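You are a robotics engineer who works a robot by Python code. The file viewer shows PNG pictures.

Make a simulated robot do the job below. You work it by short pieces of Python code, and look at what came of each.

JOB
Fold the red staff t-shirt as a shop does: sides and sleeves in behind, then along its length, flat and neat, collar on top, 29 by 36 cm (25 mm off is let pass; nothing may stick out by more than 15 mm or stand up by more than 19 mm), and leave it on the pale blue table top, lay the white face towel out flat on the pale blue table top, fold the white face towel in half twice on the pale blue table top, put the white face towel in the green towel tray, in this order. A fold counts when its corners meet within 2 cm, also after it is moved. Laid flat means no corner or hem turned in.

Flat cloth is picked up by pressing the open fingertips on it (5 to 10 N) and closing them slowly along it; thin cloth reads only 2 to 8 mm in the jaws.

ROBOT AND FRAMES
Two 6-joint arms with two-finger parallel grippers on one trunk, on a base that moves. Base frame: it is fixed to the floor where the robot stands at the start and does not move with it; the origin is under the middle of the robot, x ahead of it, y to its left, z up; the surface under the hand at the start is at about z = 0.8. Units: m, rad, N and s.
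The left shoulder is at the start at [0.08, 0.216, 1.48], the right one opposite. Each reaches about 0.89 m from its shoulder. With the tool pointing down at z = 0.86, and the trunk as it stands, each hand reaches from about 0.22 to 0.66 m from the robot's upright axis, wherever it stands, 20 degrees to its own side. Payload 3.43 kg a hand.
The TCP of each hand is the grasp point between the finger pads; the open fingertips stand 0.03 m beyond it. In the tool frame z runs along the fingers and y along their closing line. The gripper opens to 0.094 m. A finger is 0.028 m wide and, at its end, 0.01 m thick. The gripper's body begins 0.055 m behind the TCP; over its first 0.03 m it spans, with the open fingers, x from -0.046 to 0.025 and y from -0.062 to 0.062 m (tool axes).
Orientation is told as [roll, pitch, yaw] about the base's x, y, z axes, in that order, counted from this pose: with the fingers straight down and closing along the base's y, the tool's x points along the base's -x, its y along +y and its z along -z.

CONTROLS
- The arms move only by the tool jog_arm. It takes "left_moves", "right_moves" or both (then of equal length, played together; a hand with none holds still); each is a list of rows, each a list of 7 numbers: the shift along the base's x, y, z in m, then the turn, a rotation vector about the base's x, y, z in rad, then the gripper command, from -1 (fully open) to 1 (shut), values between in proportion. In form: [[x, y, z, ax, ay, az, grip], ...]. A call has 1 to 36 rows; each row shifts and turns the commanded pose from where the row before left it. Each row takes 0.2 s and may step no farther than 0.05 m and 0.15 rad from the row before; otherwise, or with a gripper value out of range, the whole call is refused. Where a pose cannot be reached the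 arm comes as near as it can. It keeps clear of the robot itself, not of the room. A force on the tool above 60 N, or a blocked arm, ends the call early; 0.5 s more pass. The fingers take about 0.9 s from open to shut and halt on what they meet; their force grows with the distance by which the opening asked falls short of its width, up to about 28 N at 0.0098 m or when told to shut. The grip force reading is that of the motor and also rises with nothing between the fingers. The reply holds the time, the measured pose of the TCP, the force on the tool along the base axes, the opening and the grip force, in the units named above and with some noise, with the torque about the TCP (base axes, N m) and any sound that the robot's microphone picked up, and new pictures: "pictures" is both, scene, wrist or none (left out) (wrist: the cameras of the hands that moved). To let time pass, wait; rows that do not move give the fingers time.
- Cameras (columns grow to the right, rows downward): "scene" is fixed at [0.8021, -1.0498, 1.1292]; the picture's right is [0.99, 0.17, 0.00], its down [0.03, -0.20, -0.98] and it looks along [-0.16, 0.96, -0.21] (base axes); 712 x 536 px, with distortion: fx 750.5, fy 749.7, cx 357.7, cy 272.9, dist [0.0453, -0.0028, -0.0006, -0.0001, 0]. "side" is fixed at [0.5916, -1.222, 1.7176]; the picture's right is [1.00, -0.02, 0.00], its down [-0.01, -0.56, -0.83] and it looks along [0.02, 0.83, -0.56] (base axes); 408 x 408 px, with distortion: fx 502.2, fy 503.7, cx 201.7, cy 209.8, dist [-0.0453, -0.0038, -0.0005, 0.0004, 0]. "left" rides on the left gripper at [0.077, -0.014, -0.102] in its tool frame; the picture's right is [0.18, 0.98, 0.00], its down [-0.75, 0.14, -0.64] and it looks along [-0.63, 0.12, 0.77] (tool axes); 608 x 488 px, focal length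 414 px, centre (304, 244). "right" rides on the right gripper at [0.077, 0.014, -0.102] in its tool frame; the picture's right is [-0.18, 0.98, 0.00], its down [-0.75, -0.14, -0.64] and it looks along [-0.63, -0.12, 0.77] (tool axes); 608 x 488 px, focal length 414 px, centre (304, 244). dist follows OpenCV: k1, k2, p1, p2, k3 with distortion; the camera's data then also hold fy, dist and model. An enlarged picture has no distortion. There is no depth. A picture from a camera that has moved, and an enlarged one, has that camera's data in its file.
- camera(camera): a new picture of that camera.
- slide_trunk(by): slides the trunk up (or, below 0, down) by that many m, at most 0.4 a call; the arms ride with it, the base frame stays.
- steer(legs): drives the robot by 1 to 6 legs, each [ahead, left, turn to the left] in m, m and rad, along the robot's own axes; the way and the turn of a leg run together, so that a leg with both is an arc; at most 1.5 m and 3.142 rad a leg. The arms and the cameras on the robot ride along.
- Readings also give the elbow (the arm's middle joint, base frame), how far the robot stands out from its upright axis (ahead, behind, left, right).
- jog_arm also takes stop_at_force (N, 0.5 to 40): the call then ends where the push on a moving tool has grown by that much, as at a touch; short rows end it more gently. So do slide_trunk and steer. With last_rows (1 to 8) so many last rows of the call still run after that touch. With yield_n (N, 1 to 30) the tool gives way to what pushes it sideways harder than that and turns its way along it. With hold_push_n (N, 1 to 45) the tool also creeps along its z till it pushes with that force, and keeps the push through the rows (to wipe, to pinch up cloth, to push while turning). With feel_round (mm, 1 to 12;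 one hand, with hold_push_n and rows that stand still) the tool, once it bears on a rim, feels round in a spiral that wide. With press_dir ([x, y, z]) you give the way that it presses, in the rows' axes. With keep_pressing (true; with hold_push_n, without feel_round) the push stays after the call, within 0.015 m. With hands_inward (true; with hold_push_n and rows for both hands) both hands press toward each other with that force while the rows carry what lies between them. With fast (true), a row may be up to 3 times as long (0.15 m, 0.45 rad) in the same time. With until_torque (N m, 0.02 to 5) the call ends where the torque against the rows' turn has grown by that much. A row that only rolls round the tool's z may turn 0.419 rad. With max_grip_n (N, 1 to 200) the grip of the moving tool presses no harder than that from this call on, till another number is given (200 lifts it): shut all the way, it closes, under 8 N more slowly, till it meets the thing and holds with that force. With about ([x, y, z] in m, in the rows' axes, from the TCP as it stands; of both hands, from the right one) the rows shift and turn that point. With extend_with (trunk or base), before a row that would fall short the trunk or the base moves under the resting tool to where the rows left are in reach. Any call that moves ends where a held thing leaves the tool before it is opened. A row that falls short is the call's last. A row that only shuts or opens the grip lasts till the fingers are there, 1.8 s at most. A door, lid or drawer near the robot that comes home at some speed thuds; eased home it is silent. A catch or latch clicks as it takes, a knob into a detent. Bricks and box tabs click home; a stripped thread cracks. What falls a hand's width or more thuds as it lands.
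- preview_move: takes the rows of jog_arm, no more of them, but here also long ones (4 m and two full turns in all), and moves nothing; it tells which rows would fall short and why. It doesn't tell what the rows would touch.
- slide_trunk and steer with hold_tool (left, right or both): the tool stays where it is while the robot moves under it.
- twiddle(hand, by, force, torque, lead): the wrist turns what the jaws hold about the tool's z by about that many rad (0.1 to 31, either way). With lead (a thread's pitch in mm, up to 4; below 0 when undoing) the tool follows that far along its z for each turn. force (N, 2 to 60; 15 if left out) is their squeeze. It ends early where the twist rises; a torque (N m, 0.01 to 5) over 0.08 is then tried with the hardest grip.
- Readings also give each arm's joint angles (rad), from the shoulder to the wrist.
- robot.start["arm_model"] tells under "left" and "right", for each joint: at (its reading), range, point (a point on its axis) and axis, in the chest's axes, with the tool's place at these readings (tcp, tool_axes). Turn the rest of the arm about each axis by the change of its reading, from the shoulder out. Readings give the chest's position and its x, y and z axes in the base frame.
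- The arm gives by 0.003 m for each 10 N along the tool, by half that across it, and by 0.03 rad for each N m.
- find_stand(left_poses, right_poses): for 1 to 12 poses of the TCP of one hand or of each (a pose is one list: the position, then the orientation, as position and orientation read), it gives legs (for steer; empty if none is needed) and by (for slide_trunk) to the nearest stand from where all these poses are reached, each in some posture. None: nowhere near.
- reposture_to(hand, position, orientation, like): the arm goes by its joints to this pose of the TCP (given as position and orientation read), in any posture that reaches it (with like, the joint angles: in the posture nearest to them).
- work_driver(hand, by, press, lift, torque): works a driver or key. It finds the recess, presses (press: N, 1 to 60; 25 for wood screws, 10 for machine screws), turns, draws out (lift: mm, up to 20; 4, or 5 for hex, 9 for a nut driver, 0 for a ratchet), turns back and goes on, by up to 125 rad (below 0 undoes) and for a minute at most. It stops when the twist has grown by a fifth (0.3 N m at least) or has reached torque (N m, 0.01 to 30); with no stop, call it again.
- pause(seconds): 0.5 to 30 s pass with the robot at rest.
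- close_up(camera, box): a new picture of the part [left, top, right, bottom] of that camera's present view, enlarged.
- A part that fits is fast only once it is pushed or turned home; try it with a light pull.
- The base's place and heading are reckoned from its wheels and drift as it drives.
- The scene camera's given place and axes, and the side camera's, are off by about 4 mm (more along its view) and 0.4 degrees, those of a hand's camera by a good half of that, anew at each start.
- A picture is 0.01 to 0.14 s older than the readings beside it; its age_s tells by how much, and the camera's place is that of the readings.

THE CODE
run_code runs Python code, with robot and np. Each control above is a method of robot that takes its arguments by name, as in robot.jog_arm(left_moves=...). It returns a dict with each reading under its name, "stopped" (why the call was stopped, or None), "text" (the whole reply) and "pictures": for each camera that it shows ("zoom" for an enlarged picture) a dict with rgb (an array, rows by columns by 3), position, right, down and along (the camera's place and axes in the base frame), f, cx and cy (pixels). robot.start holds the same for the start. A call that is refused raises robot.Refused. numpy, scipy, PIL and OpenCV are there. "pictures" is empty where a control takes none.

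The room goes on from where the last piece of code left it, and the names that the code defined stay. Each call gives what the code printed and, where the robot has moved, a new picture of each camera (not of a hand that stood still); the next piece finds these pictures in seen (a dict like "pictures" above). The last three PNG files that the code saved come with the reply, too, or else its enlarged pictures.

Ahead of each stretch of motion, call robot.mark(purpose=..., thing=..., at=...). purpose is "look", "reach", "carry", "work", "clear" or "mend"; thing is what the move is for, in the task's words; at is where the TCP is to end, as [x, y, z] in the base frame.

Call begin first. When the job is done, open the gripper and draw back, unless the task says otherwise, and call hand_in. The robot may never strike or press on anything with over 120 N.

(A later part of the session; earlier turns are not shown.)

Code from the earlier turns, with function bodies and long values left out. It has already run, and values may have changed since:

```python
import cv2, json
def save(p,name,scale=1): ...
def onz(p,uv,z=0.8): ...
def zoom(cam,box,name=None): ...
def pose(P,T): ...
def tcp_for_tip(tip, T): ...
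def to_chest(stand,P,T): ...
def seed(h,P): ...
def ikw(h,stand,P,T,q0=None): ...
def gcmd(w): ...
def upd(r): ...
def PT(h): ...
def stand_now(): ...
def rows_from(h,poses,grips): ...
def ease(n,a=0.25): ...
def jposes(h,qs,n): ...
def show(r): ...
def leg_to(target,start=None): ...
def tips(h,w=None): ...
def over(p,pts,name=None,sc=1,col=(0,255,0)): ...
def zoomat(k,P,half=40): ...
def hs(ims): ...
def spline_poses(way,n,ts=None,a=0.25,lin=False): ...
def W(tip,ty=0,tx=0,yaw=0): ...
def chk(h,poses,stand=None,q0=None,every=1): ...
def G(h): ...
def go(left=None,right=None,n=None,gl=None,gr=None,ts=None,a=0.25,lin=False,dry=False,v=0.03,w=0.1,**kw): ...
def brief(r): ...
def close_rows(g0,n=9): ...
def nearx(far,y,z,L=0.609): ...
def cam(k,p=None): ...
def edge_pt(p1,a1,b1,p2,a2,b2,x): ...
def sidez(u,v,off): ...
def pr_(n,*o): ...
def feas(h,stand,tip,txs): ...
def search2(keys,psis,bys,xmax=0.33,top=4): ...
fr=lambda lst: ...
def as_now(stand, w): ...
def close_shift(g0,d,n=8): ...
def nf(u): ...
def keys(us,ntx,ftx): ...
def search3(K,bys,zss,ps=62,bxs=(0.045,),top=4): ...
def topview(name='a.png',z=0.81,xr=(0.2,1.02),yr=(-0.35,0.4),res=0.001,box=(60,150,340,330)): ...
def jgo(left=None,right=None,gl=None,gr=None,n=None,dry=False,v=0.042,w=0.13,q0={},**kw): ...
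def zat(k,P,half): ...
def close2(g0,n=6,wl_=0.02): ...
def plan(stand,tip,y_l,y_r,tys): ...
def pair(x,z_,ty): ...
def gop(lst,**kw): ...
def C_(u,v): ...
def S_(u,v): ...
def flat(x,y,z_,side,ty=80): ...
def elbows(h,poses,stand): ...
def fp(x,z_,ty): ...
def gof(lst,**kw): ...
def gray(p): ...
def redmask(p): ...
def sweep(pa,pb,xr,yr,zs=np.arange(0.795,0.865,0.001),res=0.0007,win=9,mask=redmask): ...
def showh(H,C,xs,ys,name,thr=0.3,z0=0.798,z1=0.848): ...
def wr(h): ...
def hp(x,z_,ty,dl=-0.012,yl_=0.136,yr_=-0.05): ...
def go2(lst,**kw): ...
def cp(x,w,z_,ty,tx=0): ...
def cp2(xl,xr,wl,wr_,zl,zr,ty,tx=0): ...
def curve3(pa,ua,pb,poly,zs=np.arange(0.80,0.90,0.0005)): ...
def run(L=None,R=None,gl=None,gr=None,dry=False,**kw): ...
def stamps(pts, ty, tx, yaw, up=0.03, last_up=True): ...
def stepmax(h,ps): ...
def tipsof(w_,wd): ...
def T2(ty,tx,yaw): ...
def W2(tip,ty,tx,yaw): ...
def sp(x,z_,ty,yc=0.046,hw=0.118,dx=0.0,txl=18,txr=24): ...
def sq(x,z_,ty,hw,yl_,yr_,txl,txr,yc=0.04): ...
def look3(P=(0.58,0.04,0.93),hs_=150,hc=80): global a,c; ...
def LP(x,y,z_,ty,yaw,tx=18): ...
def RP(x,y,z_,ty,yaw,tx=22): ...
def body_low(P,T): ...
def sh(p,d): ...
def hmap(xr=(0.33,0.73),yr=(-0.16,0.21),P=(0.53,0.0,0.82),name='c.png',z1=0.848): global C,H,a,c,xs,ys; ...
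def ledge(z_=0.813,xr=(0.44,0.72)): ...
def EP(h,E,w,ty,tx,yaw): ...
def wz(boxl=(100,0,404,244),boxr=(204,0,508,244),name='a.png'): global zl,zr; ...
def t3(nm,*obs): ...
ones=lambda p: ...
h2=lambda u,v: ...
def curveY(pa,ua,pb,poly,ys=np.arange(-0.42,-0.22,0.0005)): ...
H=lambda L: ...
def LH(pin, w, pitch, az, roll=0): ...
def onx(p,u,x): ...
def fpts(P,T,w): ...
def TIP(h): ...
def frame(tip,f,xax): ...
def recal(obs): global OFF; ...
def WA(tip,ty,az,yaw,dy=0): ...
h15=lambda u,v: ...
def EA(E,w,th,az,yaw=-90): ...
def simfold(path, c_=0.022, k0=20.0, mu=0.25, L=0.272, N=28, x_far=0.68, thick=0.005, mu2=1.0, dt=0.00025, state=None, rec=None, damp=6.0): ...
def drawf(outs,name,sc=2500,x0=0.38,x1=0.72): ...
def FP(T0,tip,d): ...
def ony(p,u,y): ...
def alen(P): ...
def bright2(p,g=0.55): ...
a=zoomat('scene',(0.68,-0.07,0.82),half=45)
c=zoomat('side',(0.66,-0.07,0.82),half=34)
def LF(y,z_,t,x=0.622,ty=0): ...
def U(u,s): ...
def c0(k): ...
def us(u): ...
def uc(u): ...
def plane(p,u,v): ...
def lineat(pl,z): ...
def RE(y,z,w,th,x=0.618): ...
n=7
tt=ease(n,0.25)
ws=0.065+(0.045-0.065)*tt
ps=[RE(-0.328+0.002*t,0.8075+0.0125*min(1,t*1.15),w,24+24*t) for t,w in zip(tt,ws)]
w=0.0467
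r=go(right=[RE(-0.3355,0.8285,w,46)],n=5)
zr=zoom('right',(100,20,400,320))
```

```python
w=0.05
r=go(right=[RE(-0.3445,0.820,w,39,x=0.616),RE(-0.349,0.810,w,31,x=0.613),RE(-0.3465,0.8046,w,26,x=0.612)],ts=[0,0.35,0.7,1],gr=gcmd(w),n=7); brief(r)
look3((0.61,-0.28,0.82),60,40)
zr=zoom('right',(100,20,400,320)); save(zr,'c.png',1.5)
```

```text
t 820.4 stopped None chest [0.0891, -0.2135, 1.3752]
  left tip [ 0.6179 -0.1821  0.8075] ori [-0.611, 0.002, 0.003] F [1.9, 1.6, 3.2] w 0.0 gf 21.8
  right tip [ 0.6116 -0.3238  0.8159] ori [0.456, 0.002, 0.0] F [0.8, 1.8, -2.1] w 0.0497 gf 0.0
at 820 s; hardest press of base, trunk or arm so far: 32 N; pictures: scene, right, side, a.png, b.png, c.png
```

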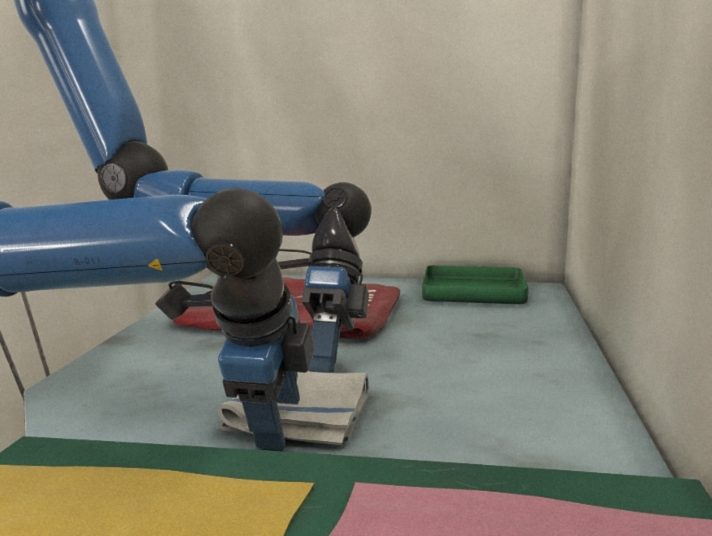

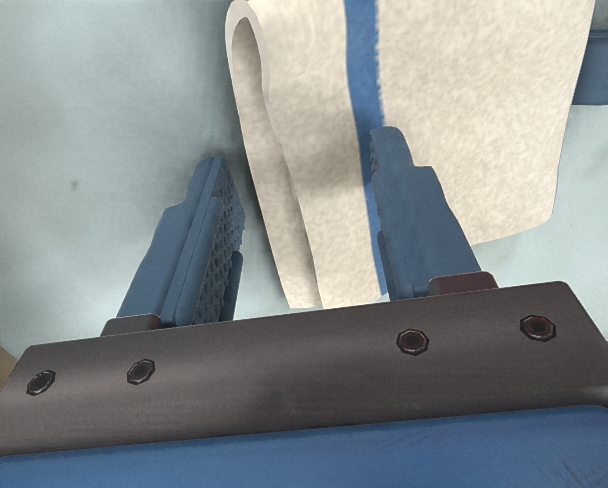

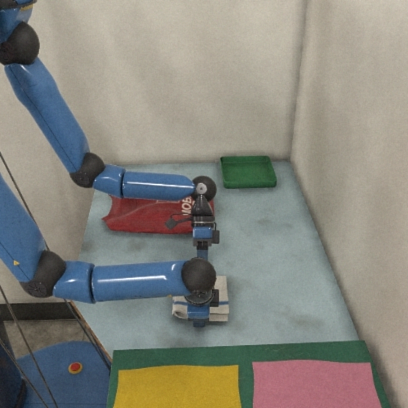

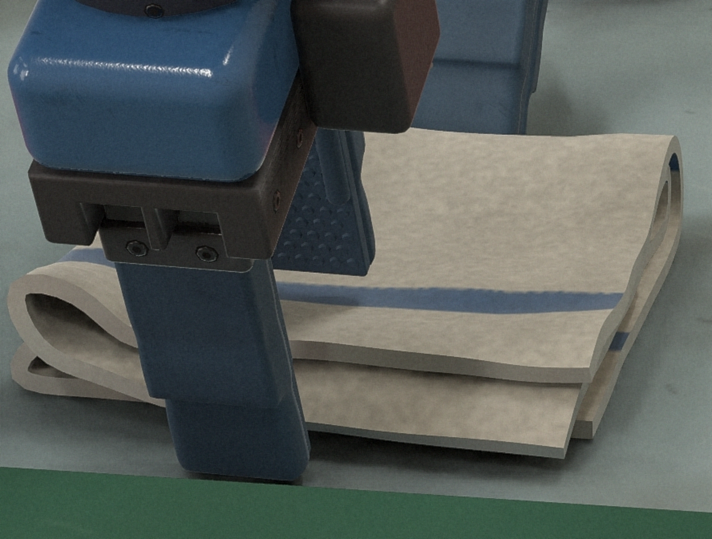

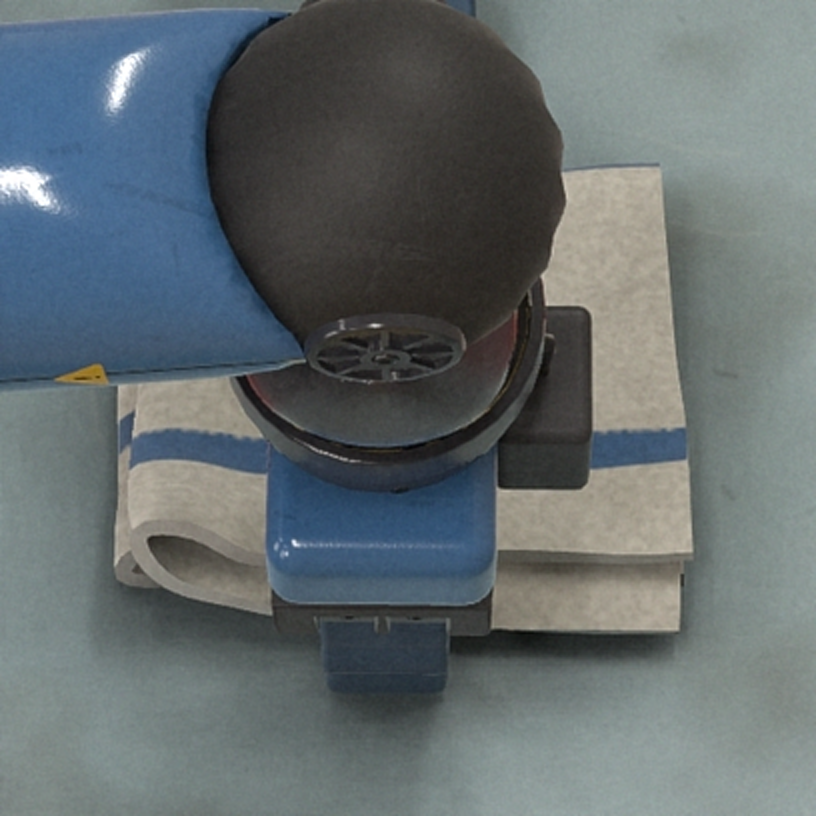

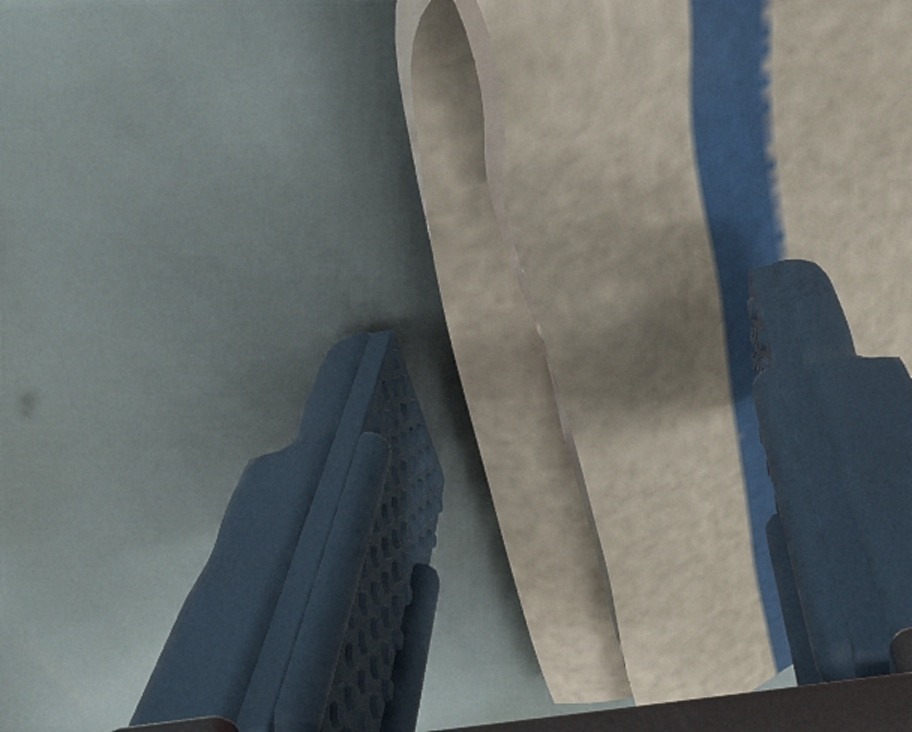

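```python
path=[(-0.3435,0.8046,0.05),(-0.3405,0.8048,0.05),(-0.3392,0.8070,0.05),(-0.3378,0.8100,0.05),(-0.3362,0.8135,0.046),(-0.3345,0.8168,0.042),(-0.333,0.8195,0.038),(-0.333,0.8195,0.038)]
r=run(R=[RE(y,z,w,26,x=0.612) for y,z,w in path],gr=[gcmd(w) for y,z,w in path]); brief(r)
look3((0.61,-0.28,0.82),60,40)
zr=zoom('right',(100,20,400,320)); save(zr,'c.png',1.5)
```

```text
t 822.1 stopped None chest [0.089, -0.2135, 1.3752]
  left tip [ 0.6179 -0.1822  0.8075] ori [-0.611, 0.002, 0.003] F [1.8, 1.5, 3.2] w 0.0 gf 21.5
  right tip [ 0.6126 -0.3159  0.8276] ori [0.445, 0.0, 0.0] F [2.5, 1.2, -3.1] w 0.0381 gf 0.0
at 822 s; hardest press of base, trunk or arm so far: 32 N; pictures: scene, right, side, a.png, b.png, c.png
```

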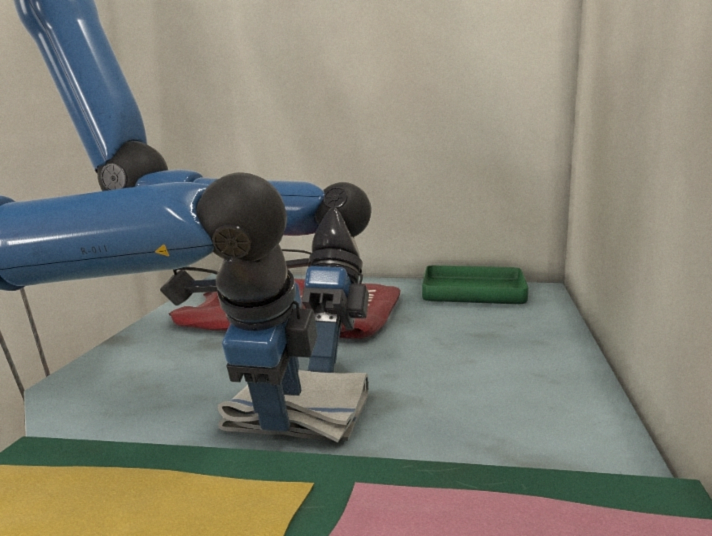

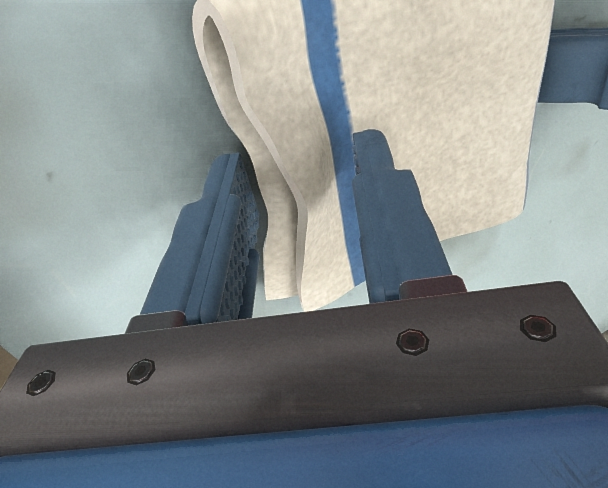

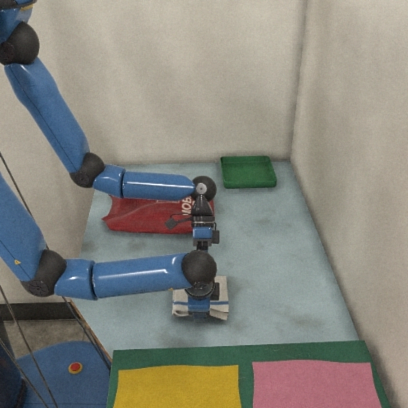

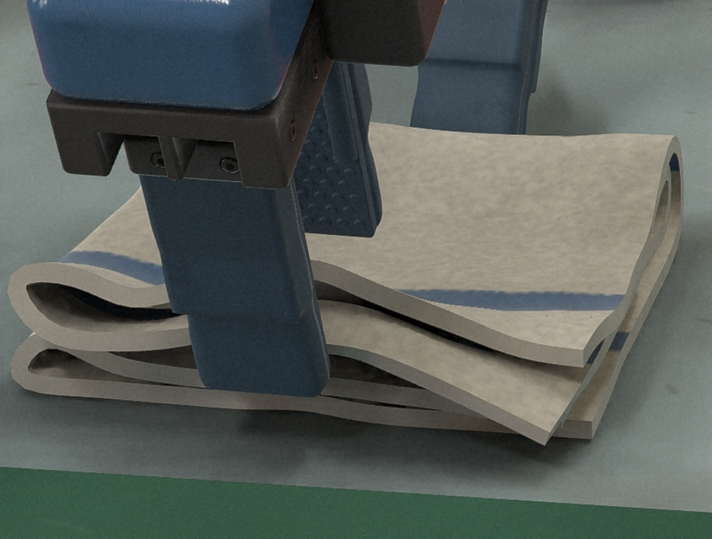

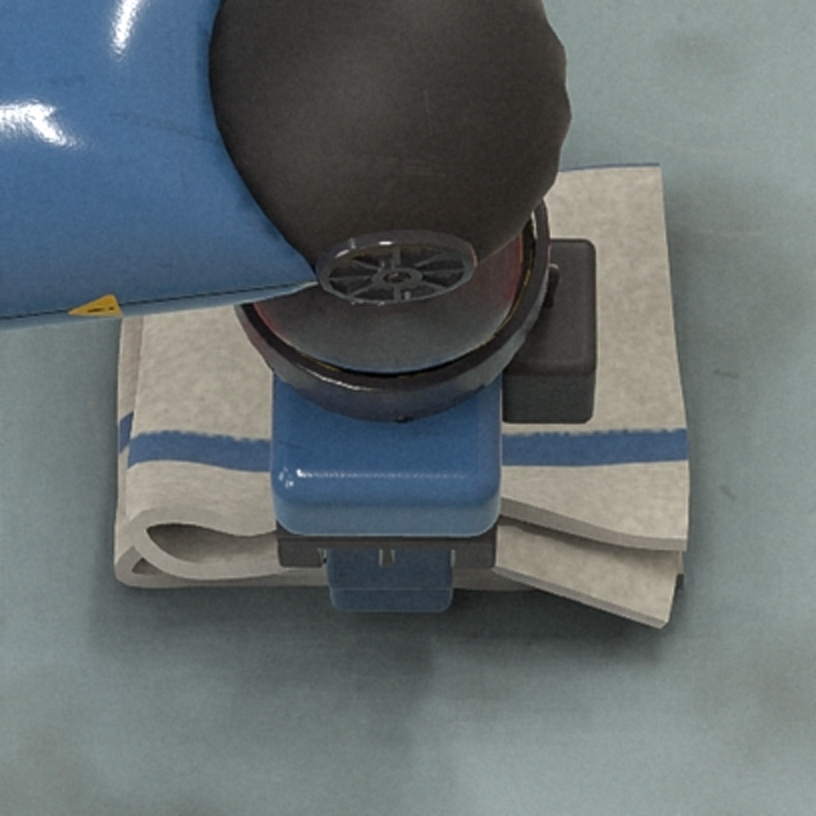

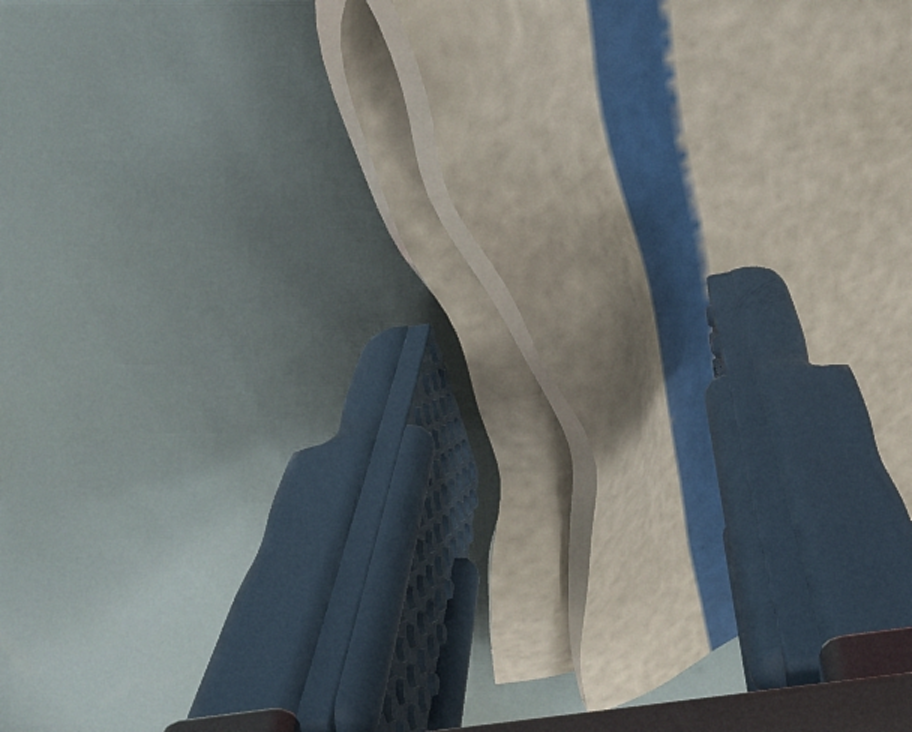

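```python
w=0.038
r=go(right=[RE(-0.3325,0.8275,w,15,x=0.612)],n=5); brief(r)
look3((0.61,-0.28,0.82),60,40)
zr=zoom('right',(130,20,430,320)); save(zr,'c.png',1.5)
```

```text
t 823.4 stopped None chest [0.0892, -0.2134, 1.3752]
  left tip [ 0.618  -0.1821  0.8074] ori [-0.611, 0.002, 0.003] F [1.7, 1.6, 3.3] w 0.0 gf 21.0
  right tip [ 0.6114 -0.314   0.8325] ori [0.267, -0.005, 0.0] F [2.0, -1.1, -2.1] w 0.0381 gf 0.1
at 823 s; hardest press of base, trunk or arm so far: 32 N; pictures: scene, right, side, a.png, b.png, c.png
```

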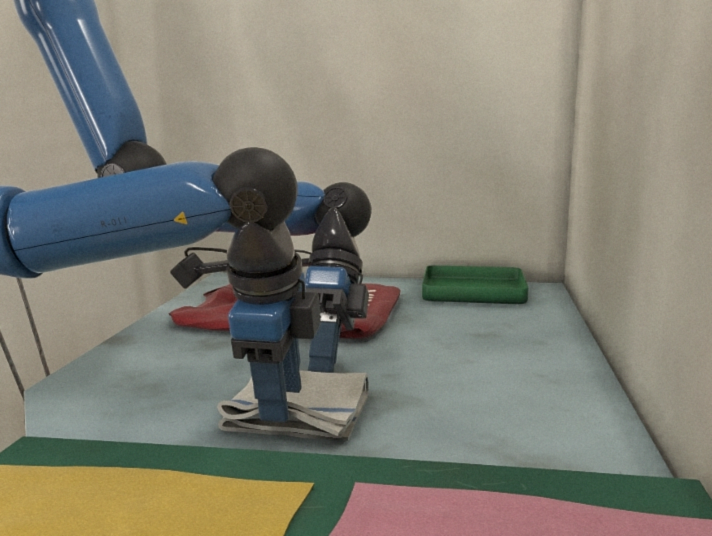

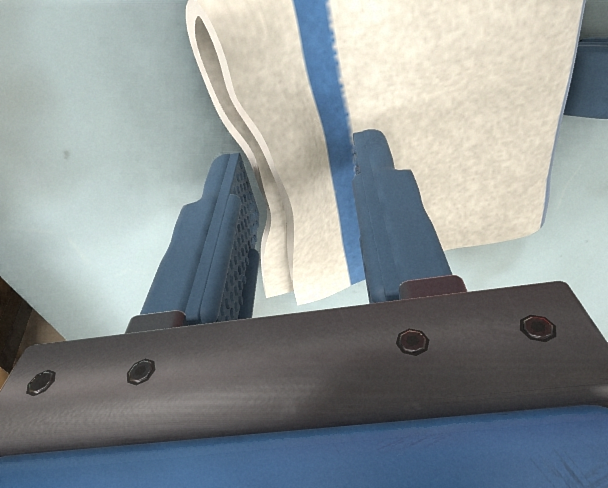

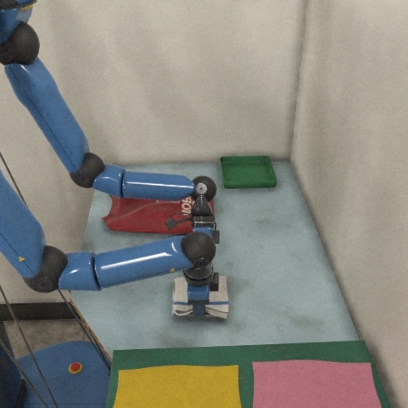

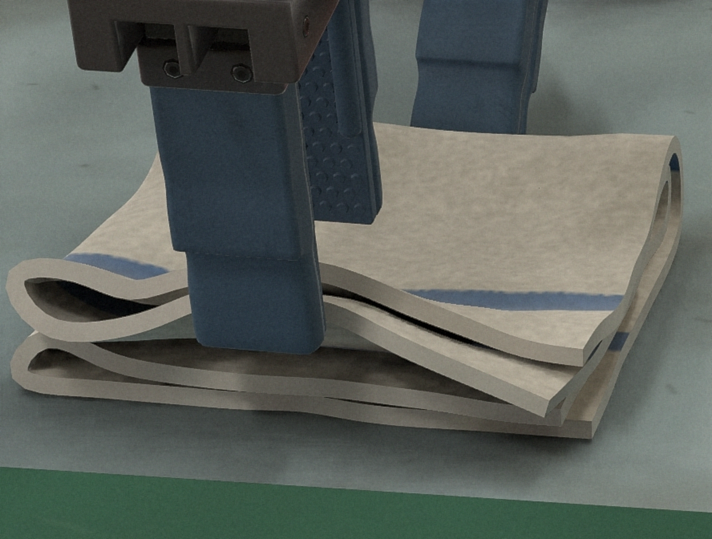

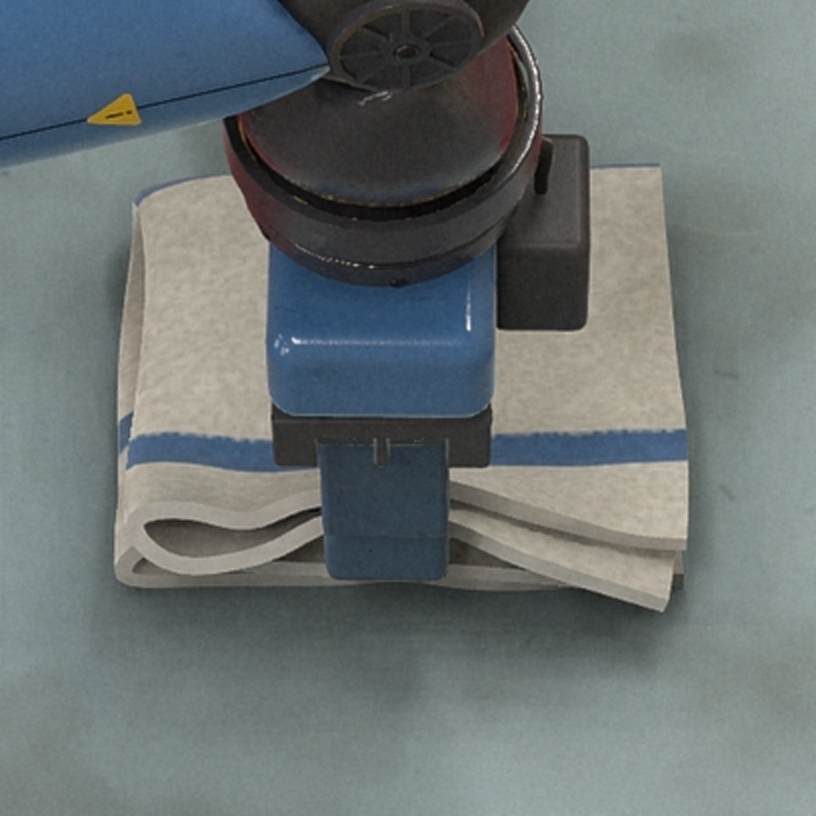

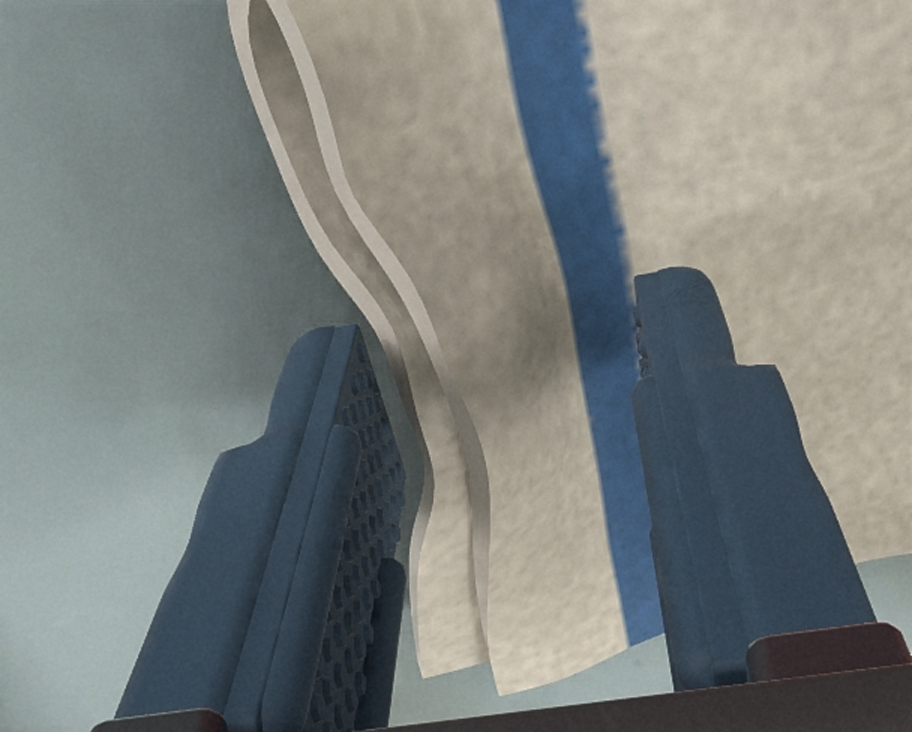

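```python
P0,T0=PT('right')
ws=[0.032,0.026,0.020,0.014,0.008,0.0,0.0,0.0]
dy=[0,0,-0.001,-0.0025,-0.004,-0.0055,-0.006,-0.006]; dz=[0.0005,0.001,0.001,0.001,0.001,0.001,0.001,0.001]
r=run(R=[(P0+np.array([0,y,z]),T0) for y,z in zip(dy,dz)],gr=[gcmd(w) for w in ws]); brief(r)
look3((0.61,-0.28,0.82),60,40)
zr=zoom('right',(170,60,430,320)); save(zr,'c.png',1.5)
```

```text
t 826.1 stopped None chest [0.089, -0.2135, 1.3752]
  left tip [ 0.6178 -0.1821  0.8075] ori [-0.611, 0.002, 0.003] F [1.8, 1.5, 3.6] w 0.0 gf 22.4
  right tip [ 0.6112 -0.3201  0.8329] ori [0.265, -0.004, 0.0] F [2.9, 0.7, -1.5] w 0.0049 gf 20.6
at 826 s; hardest press of base, trunk or arm so far: 32 N; pictures: scene, right, side, a.png, b.png, c.png
```

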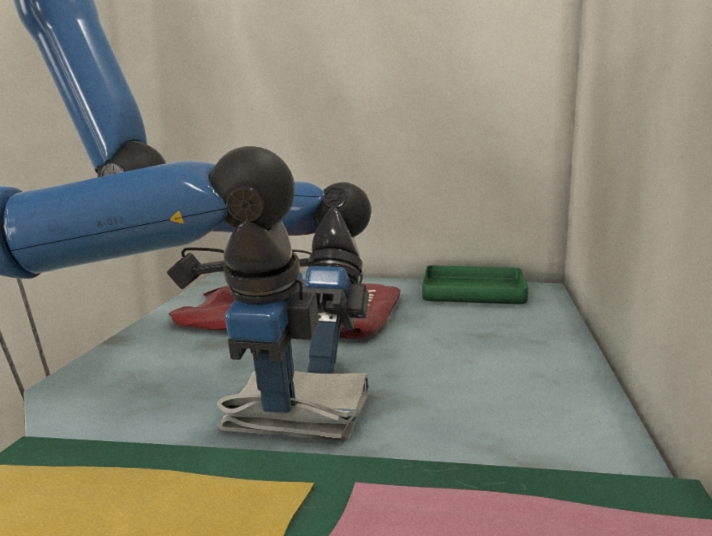

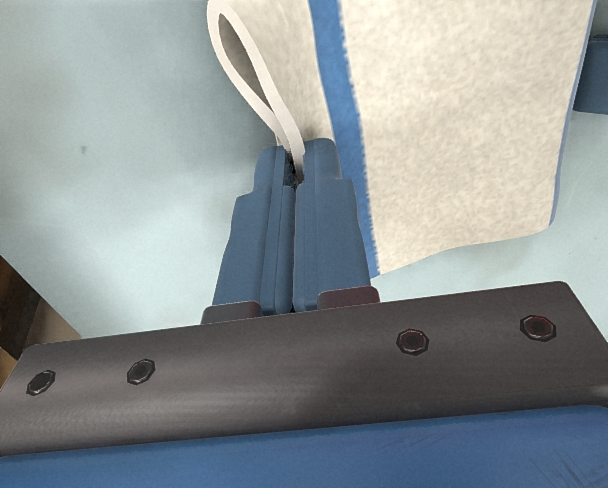

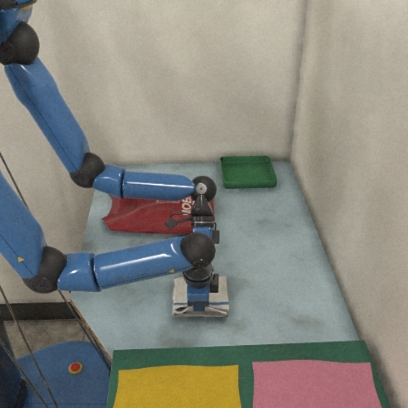

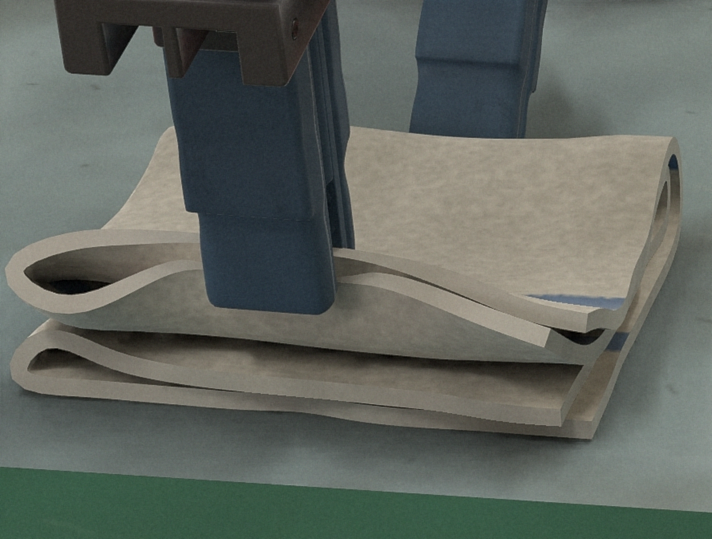

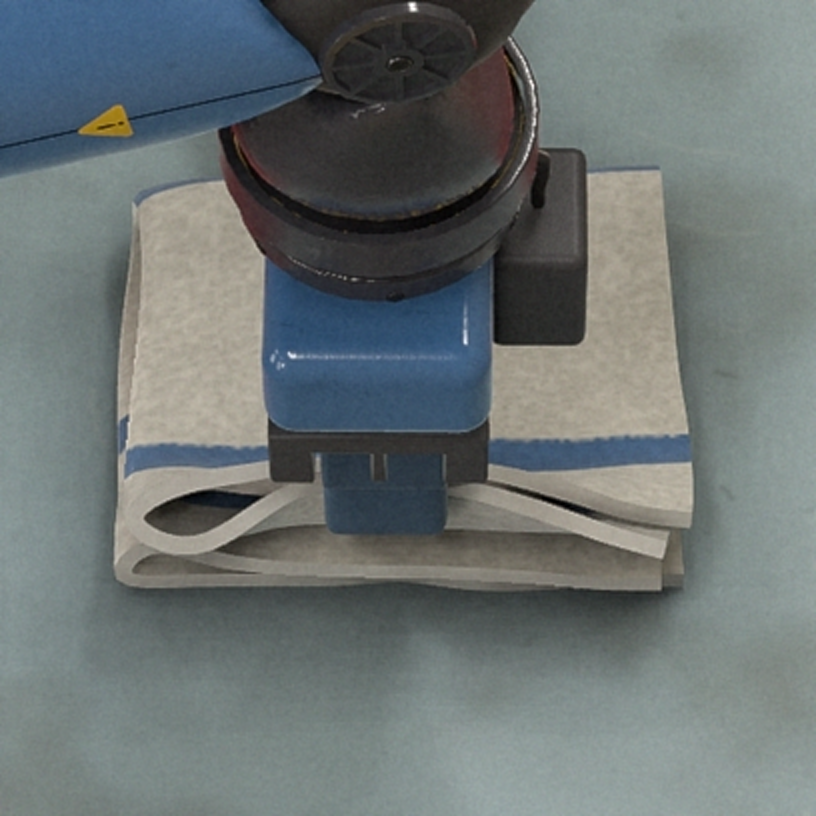

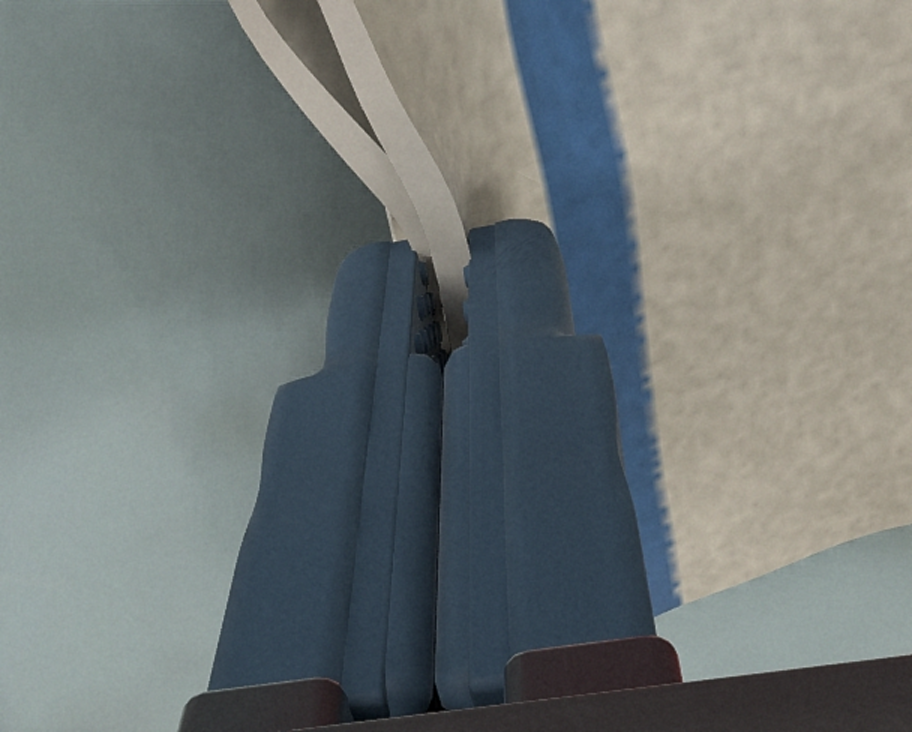

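```python
import time
def draw(outs,name,xr=(0.04,0.38),zr=(0.79,0.97),s=2400):
    im=np.full((int((zr[1]-zr[0])*s),int((xr[1]-xr[0])*s),3),255,np.uint8)
    for x in np.arange(0.05,0.38,0.01): cv2.line(im,(int((x-xr[0])*s),0),(int((x-xr[0])*s),im.shape[0]),(170,170,170) if round(x*100)%5==0 else (232,232,232),1)
    for z in np.arange(0.8,0.97,0.01): cv2.line(im,(0,int((zr[1]-z)*s)),(im.shape[1],int((zr[1]-z)*s)),(170,170,170) if round(z*100)%5==0 else (232,232,232),1)
    for k,X in enumerate(outs):
        f=k/max(1,len(outs)-1); pts=np.stack([(X[:,0]-xr[0])*s,(zr[1]-X[:,1])*s],1).astype(np.int32)
        cv2.polylines(im,[pts],False,(int(255*f),60,int(255*(1-f))),2,cv2.LINE_AA)
    return im
t0=time.time()
kw=dict(c_=0.024,k0=10.,L=0.268,x_far=0.323,thick=0.009,mu=0.5)
o,st=simfold([(0,0.055,0.803,88),(0.5,0.07,0.86,30),(1.0,0.15,0.94,0),(1.6,0.25,0.93,-15),(2.2,0.305,0.875,-15),(2.7,0.320,0.833,-15),(3.0,0.320,0.833,-15)],rec=0.5,**kw)
print(time.time()-t0,o[-1][:,0].min(),o[-1][-1])
ims=[draw(o,'')]
o2,st2=simfold([(0,0.320,0.833,-15),(0.5,0.308,0.865,-40),(1.0,0.285,0.895,-40),(1.5,0.255,0.92,-35),(1.8,0.255,0.92,-35)],state=st,rec=0.25,**kw)
ims.append(draw(o2,'')); print([round(X[:,0].min(),4) for X in o2])
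save(np.vstack(ims),'a.png')
```

```text
2.6456403732299805 0.197955542870561 [0.31760007 0.8025    ]
[np.float64(0.198), np.float64(0.1979), np.float64(0.1991), np.float64(0.1981), np.float64(0.1956), np.float64(0.1911), np.float64(0.1875), np.float64(0.1866), np.float64(0.1865)]
at 826 s; hardest press of base, trunk or arm so far: 32 N; pictures: a.png
```

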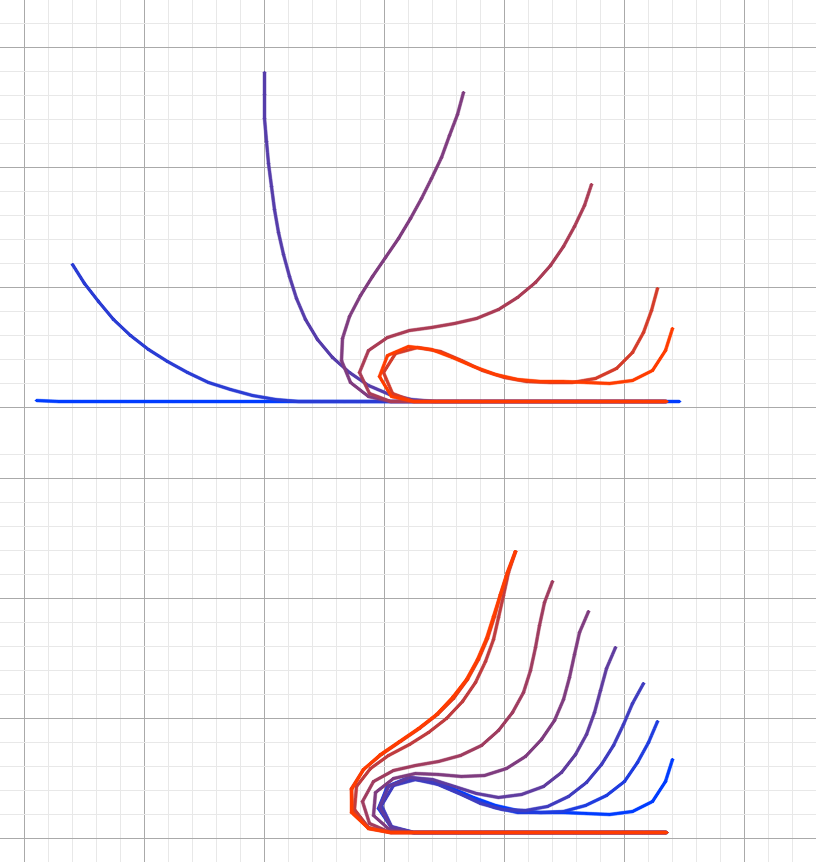

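```python
def hemflat(X):
    h=0.268/28; i=np.argmin(X[:12,1]); i=max(i,6); return round(X[i,0]+i*h-X[-1,0],4)
print('base',hemflat(o[-1]))
ims=[]
for dx in (0.008,0.012,0.016):
    o3,st3=simfold([(0,0.320,0.833,-15),(0.5,0.308,0.865,-35),(1.0,0.287,0.893,-40),(1.4,0.285-dx,0.897,-40),(1.6,0.285-dx,0.897,-40),(2.1,0.308-dx,0.866,-42),(2.7,0.3245-dx,0.833,-42),(2.9,0.3245-dx,0.833,-42)],state=st,rec=0.3,**kw)
    print(dx,hemflat(o3[-1]),[round(float(X[:,0].min()),4) for X in o3]); ims.append(draw(o3[5:],'',zr=(0.79,0.91)))
save(np.vstack(ims),'a.png')
```

```text
base 0.0147
0.008 0.0063 [0.198, 0.198, 0.1989, 0.1974, 0.1936, 0.1907, 0.1913, 0.1952, 0.1954, 0.1947, 0.1945]
0.012 0.0022 [0.198, 0.198, 0.1989, 0.1974, 0.1927, 0.1883, 0.1883, 0.1914, 0.1931, 0.192, 0.1918]
0.016 -0.002 [0.198, 0.198, 0.1989, 0.1974, 0.1919, 0.186, 0.186, 0.1881, 0.1904, 0.1897, 0.1896]
at 826 s; hardest press of base, trunk or arm so far: 32 N; pictures: a.png
```

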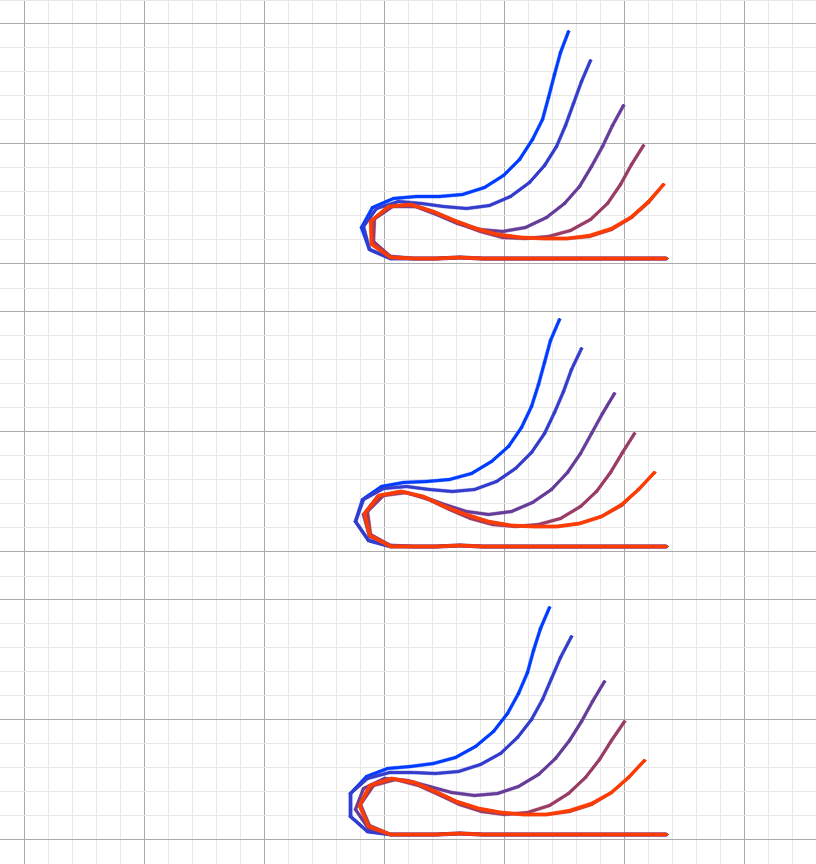

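```python
def RT(y,z,th,x=0.6115): return W2((x,y,z),0,th,0)
robot.mark(purpose='mend',thing='white face towel: re-lay the top half of the second fold 12 mm shorter',at=RT(-0.312,0.833,42)[0].round(3).tolist())
r=go(right=[RT(-0.309,0.865,32),RT(-0.288,0.892,39),RT(-0.266,0.904,40)],left=[LF(-0.167,0.822,35,x=0.618),LF(-0.160,0.85,35,x=0.618),LF(-0.160,0.865,35,x=0.618)],ts=[0,0.36,0.72,1],n=10); brief(r)
look3((0.61,-0.26,0.84),62,45)
```

```text
t 828.4 stopped None chest [0.0892, -0.2135, 1.3752]
  left tip [ 0.6185 -0.1602  0.8647] ori [-0.611, 0.002, 0.003] F [2.1, -0.8, 1.1] w 0.0 gf 21.8
  right tip [ 0.6115 -0.2657  0.904 ] ori [0.7, 0.005, -0.002] F [1.9, 1.5, -2.1] w 0.0049 gf 20.4
at 829 s; hardest press of base, trunk or arm so far: 32 N; pictures: scene, right, left, side, a.png, b.png
```

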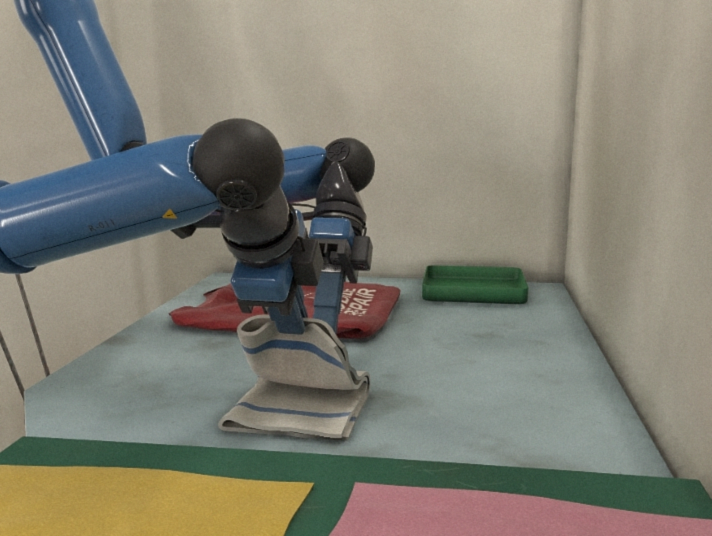

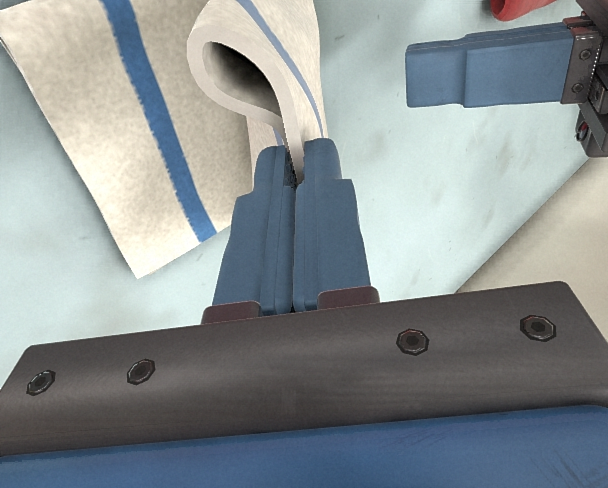

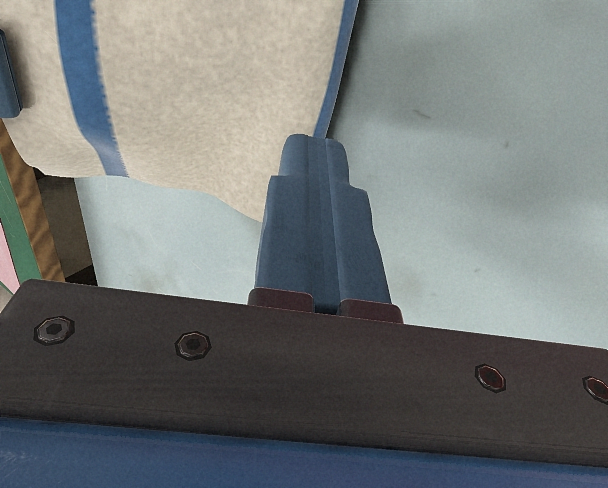

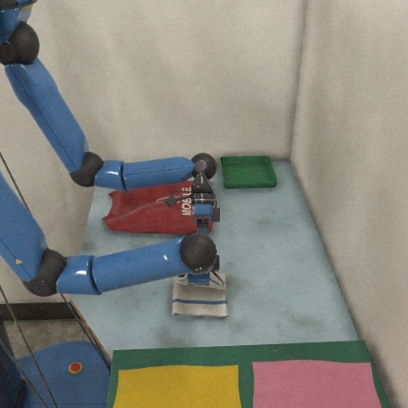

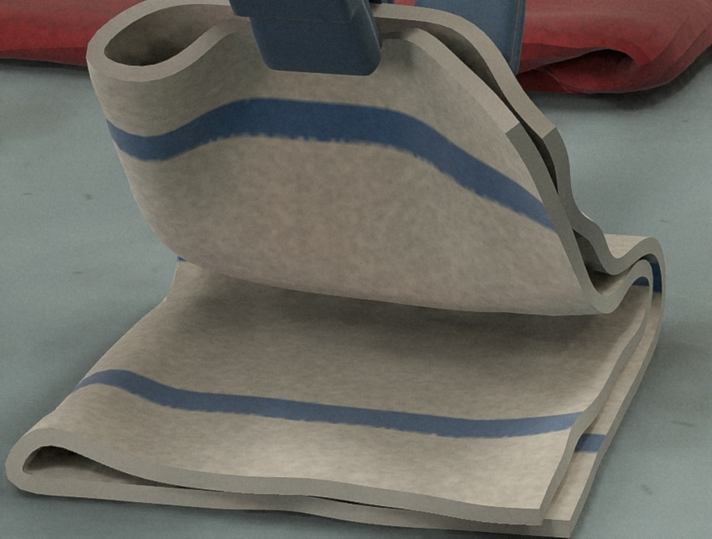

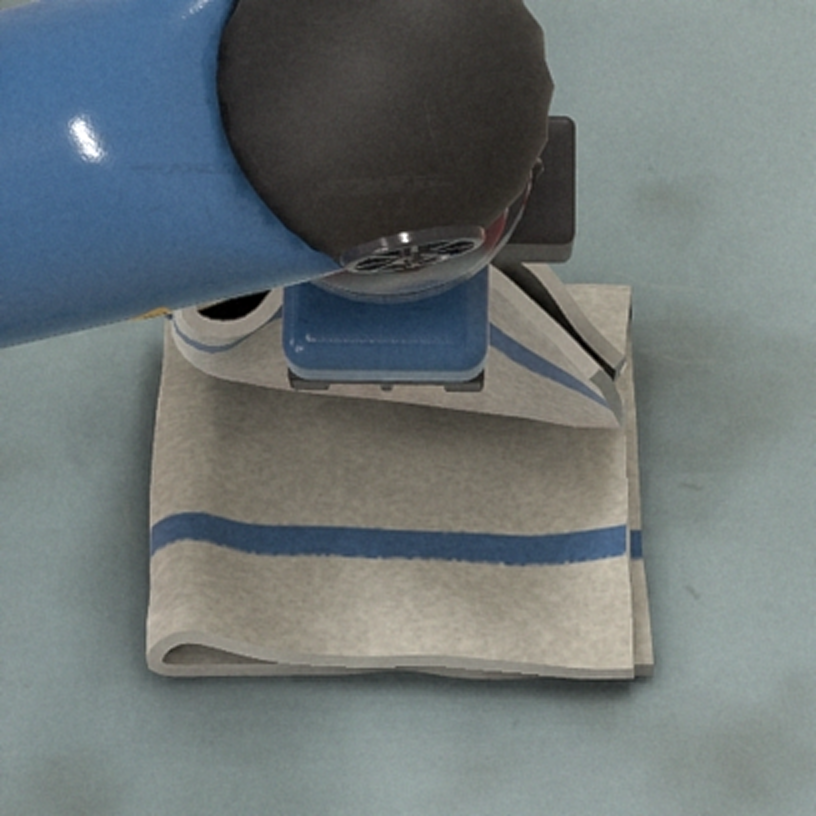

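```python
pl=wr('left')
print('side nose',[onz(c,U((630,285),2),z)[:2].round(4).tolist() for z in (0.825,0.830,0.835)])
for u in [(357,3),(342,70),(327,135)]:
    print('left nose',[onz(pl,u,z)[:2].round(4).tolist() for z in (0.812,0.818,0.824)])
t3('sag',(a,(600,313)),(c,U((618,428),2)))
t3('Q',(a,(542,511)),(c,U((634,667),2)))
t3('A',(a,(571,523)),(c,U((654,664),2)))
za=zoomat('scene',(0.675,-0.22,0.825),half=25); save(za,'a.png',1.3)
```

```text
side nose [[0.6763, -0.1899], [0.6758, -0.1956], [0.6753, -0.2012]]
left nose [[0.5703, -0.1833], [0.5693, -0.1802], [0.5683, -0.1772]]
left nose [[0.5964, -0.1828], [0.5945, -0.1797], [0.5926, -0.1767]]
left nose [[0.6272, -0.1824], [0.6242, -0.1794], [0.6212, -0.1764]]
sag [ 0.6695 -0.256   0.8309] [3.7 1.6]
Q [ 0.6691 -0.328   0.8101] [0.7 0.3]
A [ 0.675  -0.3223  0.8051] [1.2 0.5]
at 829 s; hardest press of base, trunk or arm so far: 32 N; pictures: a.png
```

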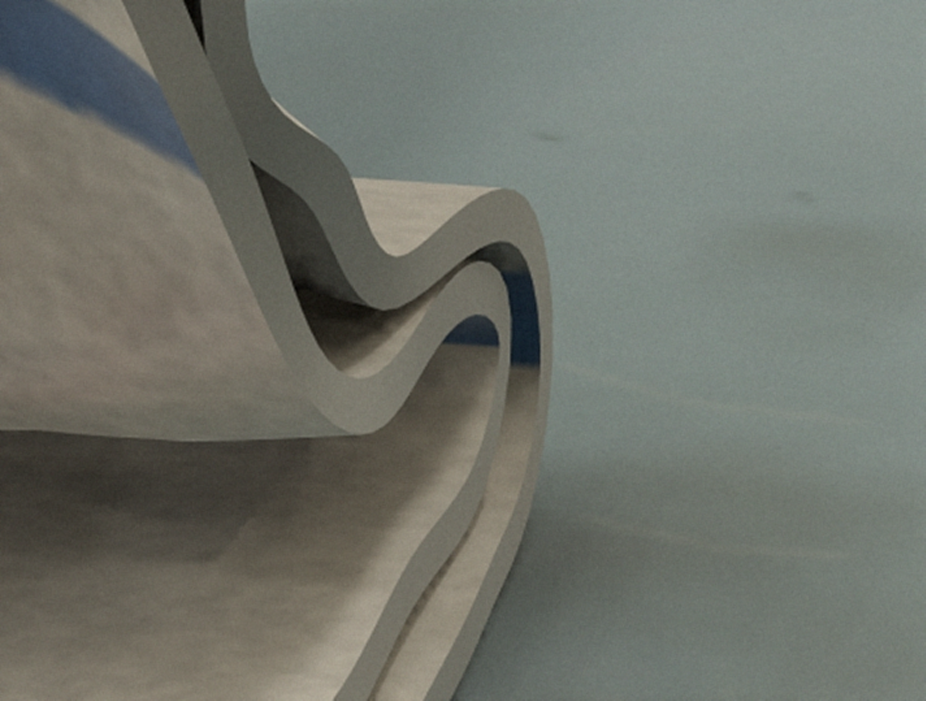

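```python
r=go(right=[RT(-0.281,0.888,41),RT(-0.297,0.863,42)],n=6); brief(r)
look3((0.61,-0.26,0.83),62,45)
pl=wr('left'); save(pl,'c.png')
```

```text
t 830.2 stopped None chest [0.0891, -0.2135, 1.3752]
  left tip [ 0.6184 -0.1601  0.8646] ori [-0.611, 0.002, 0.003] F [2.1, -0.8, 1.3] w 0.0 gf 21.2
  right tip [ 0.6115 -0.2976  0.8626] ori [0.728, -0.005, 0.0] F [3.7, 2.8, 0.6] w 0.0049 gf 20.7
at 830 s; hardest press of base, trunk or arm so far: 32 N; pictures: scene, right, side, a.png, b.png, c.png
```

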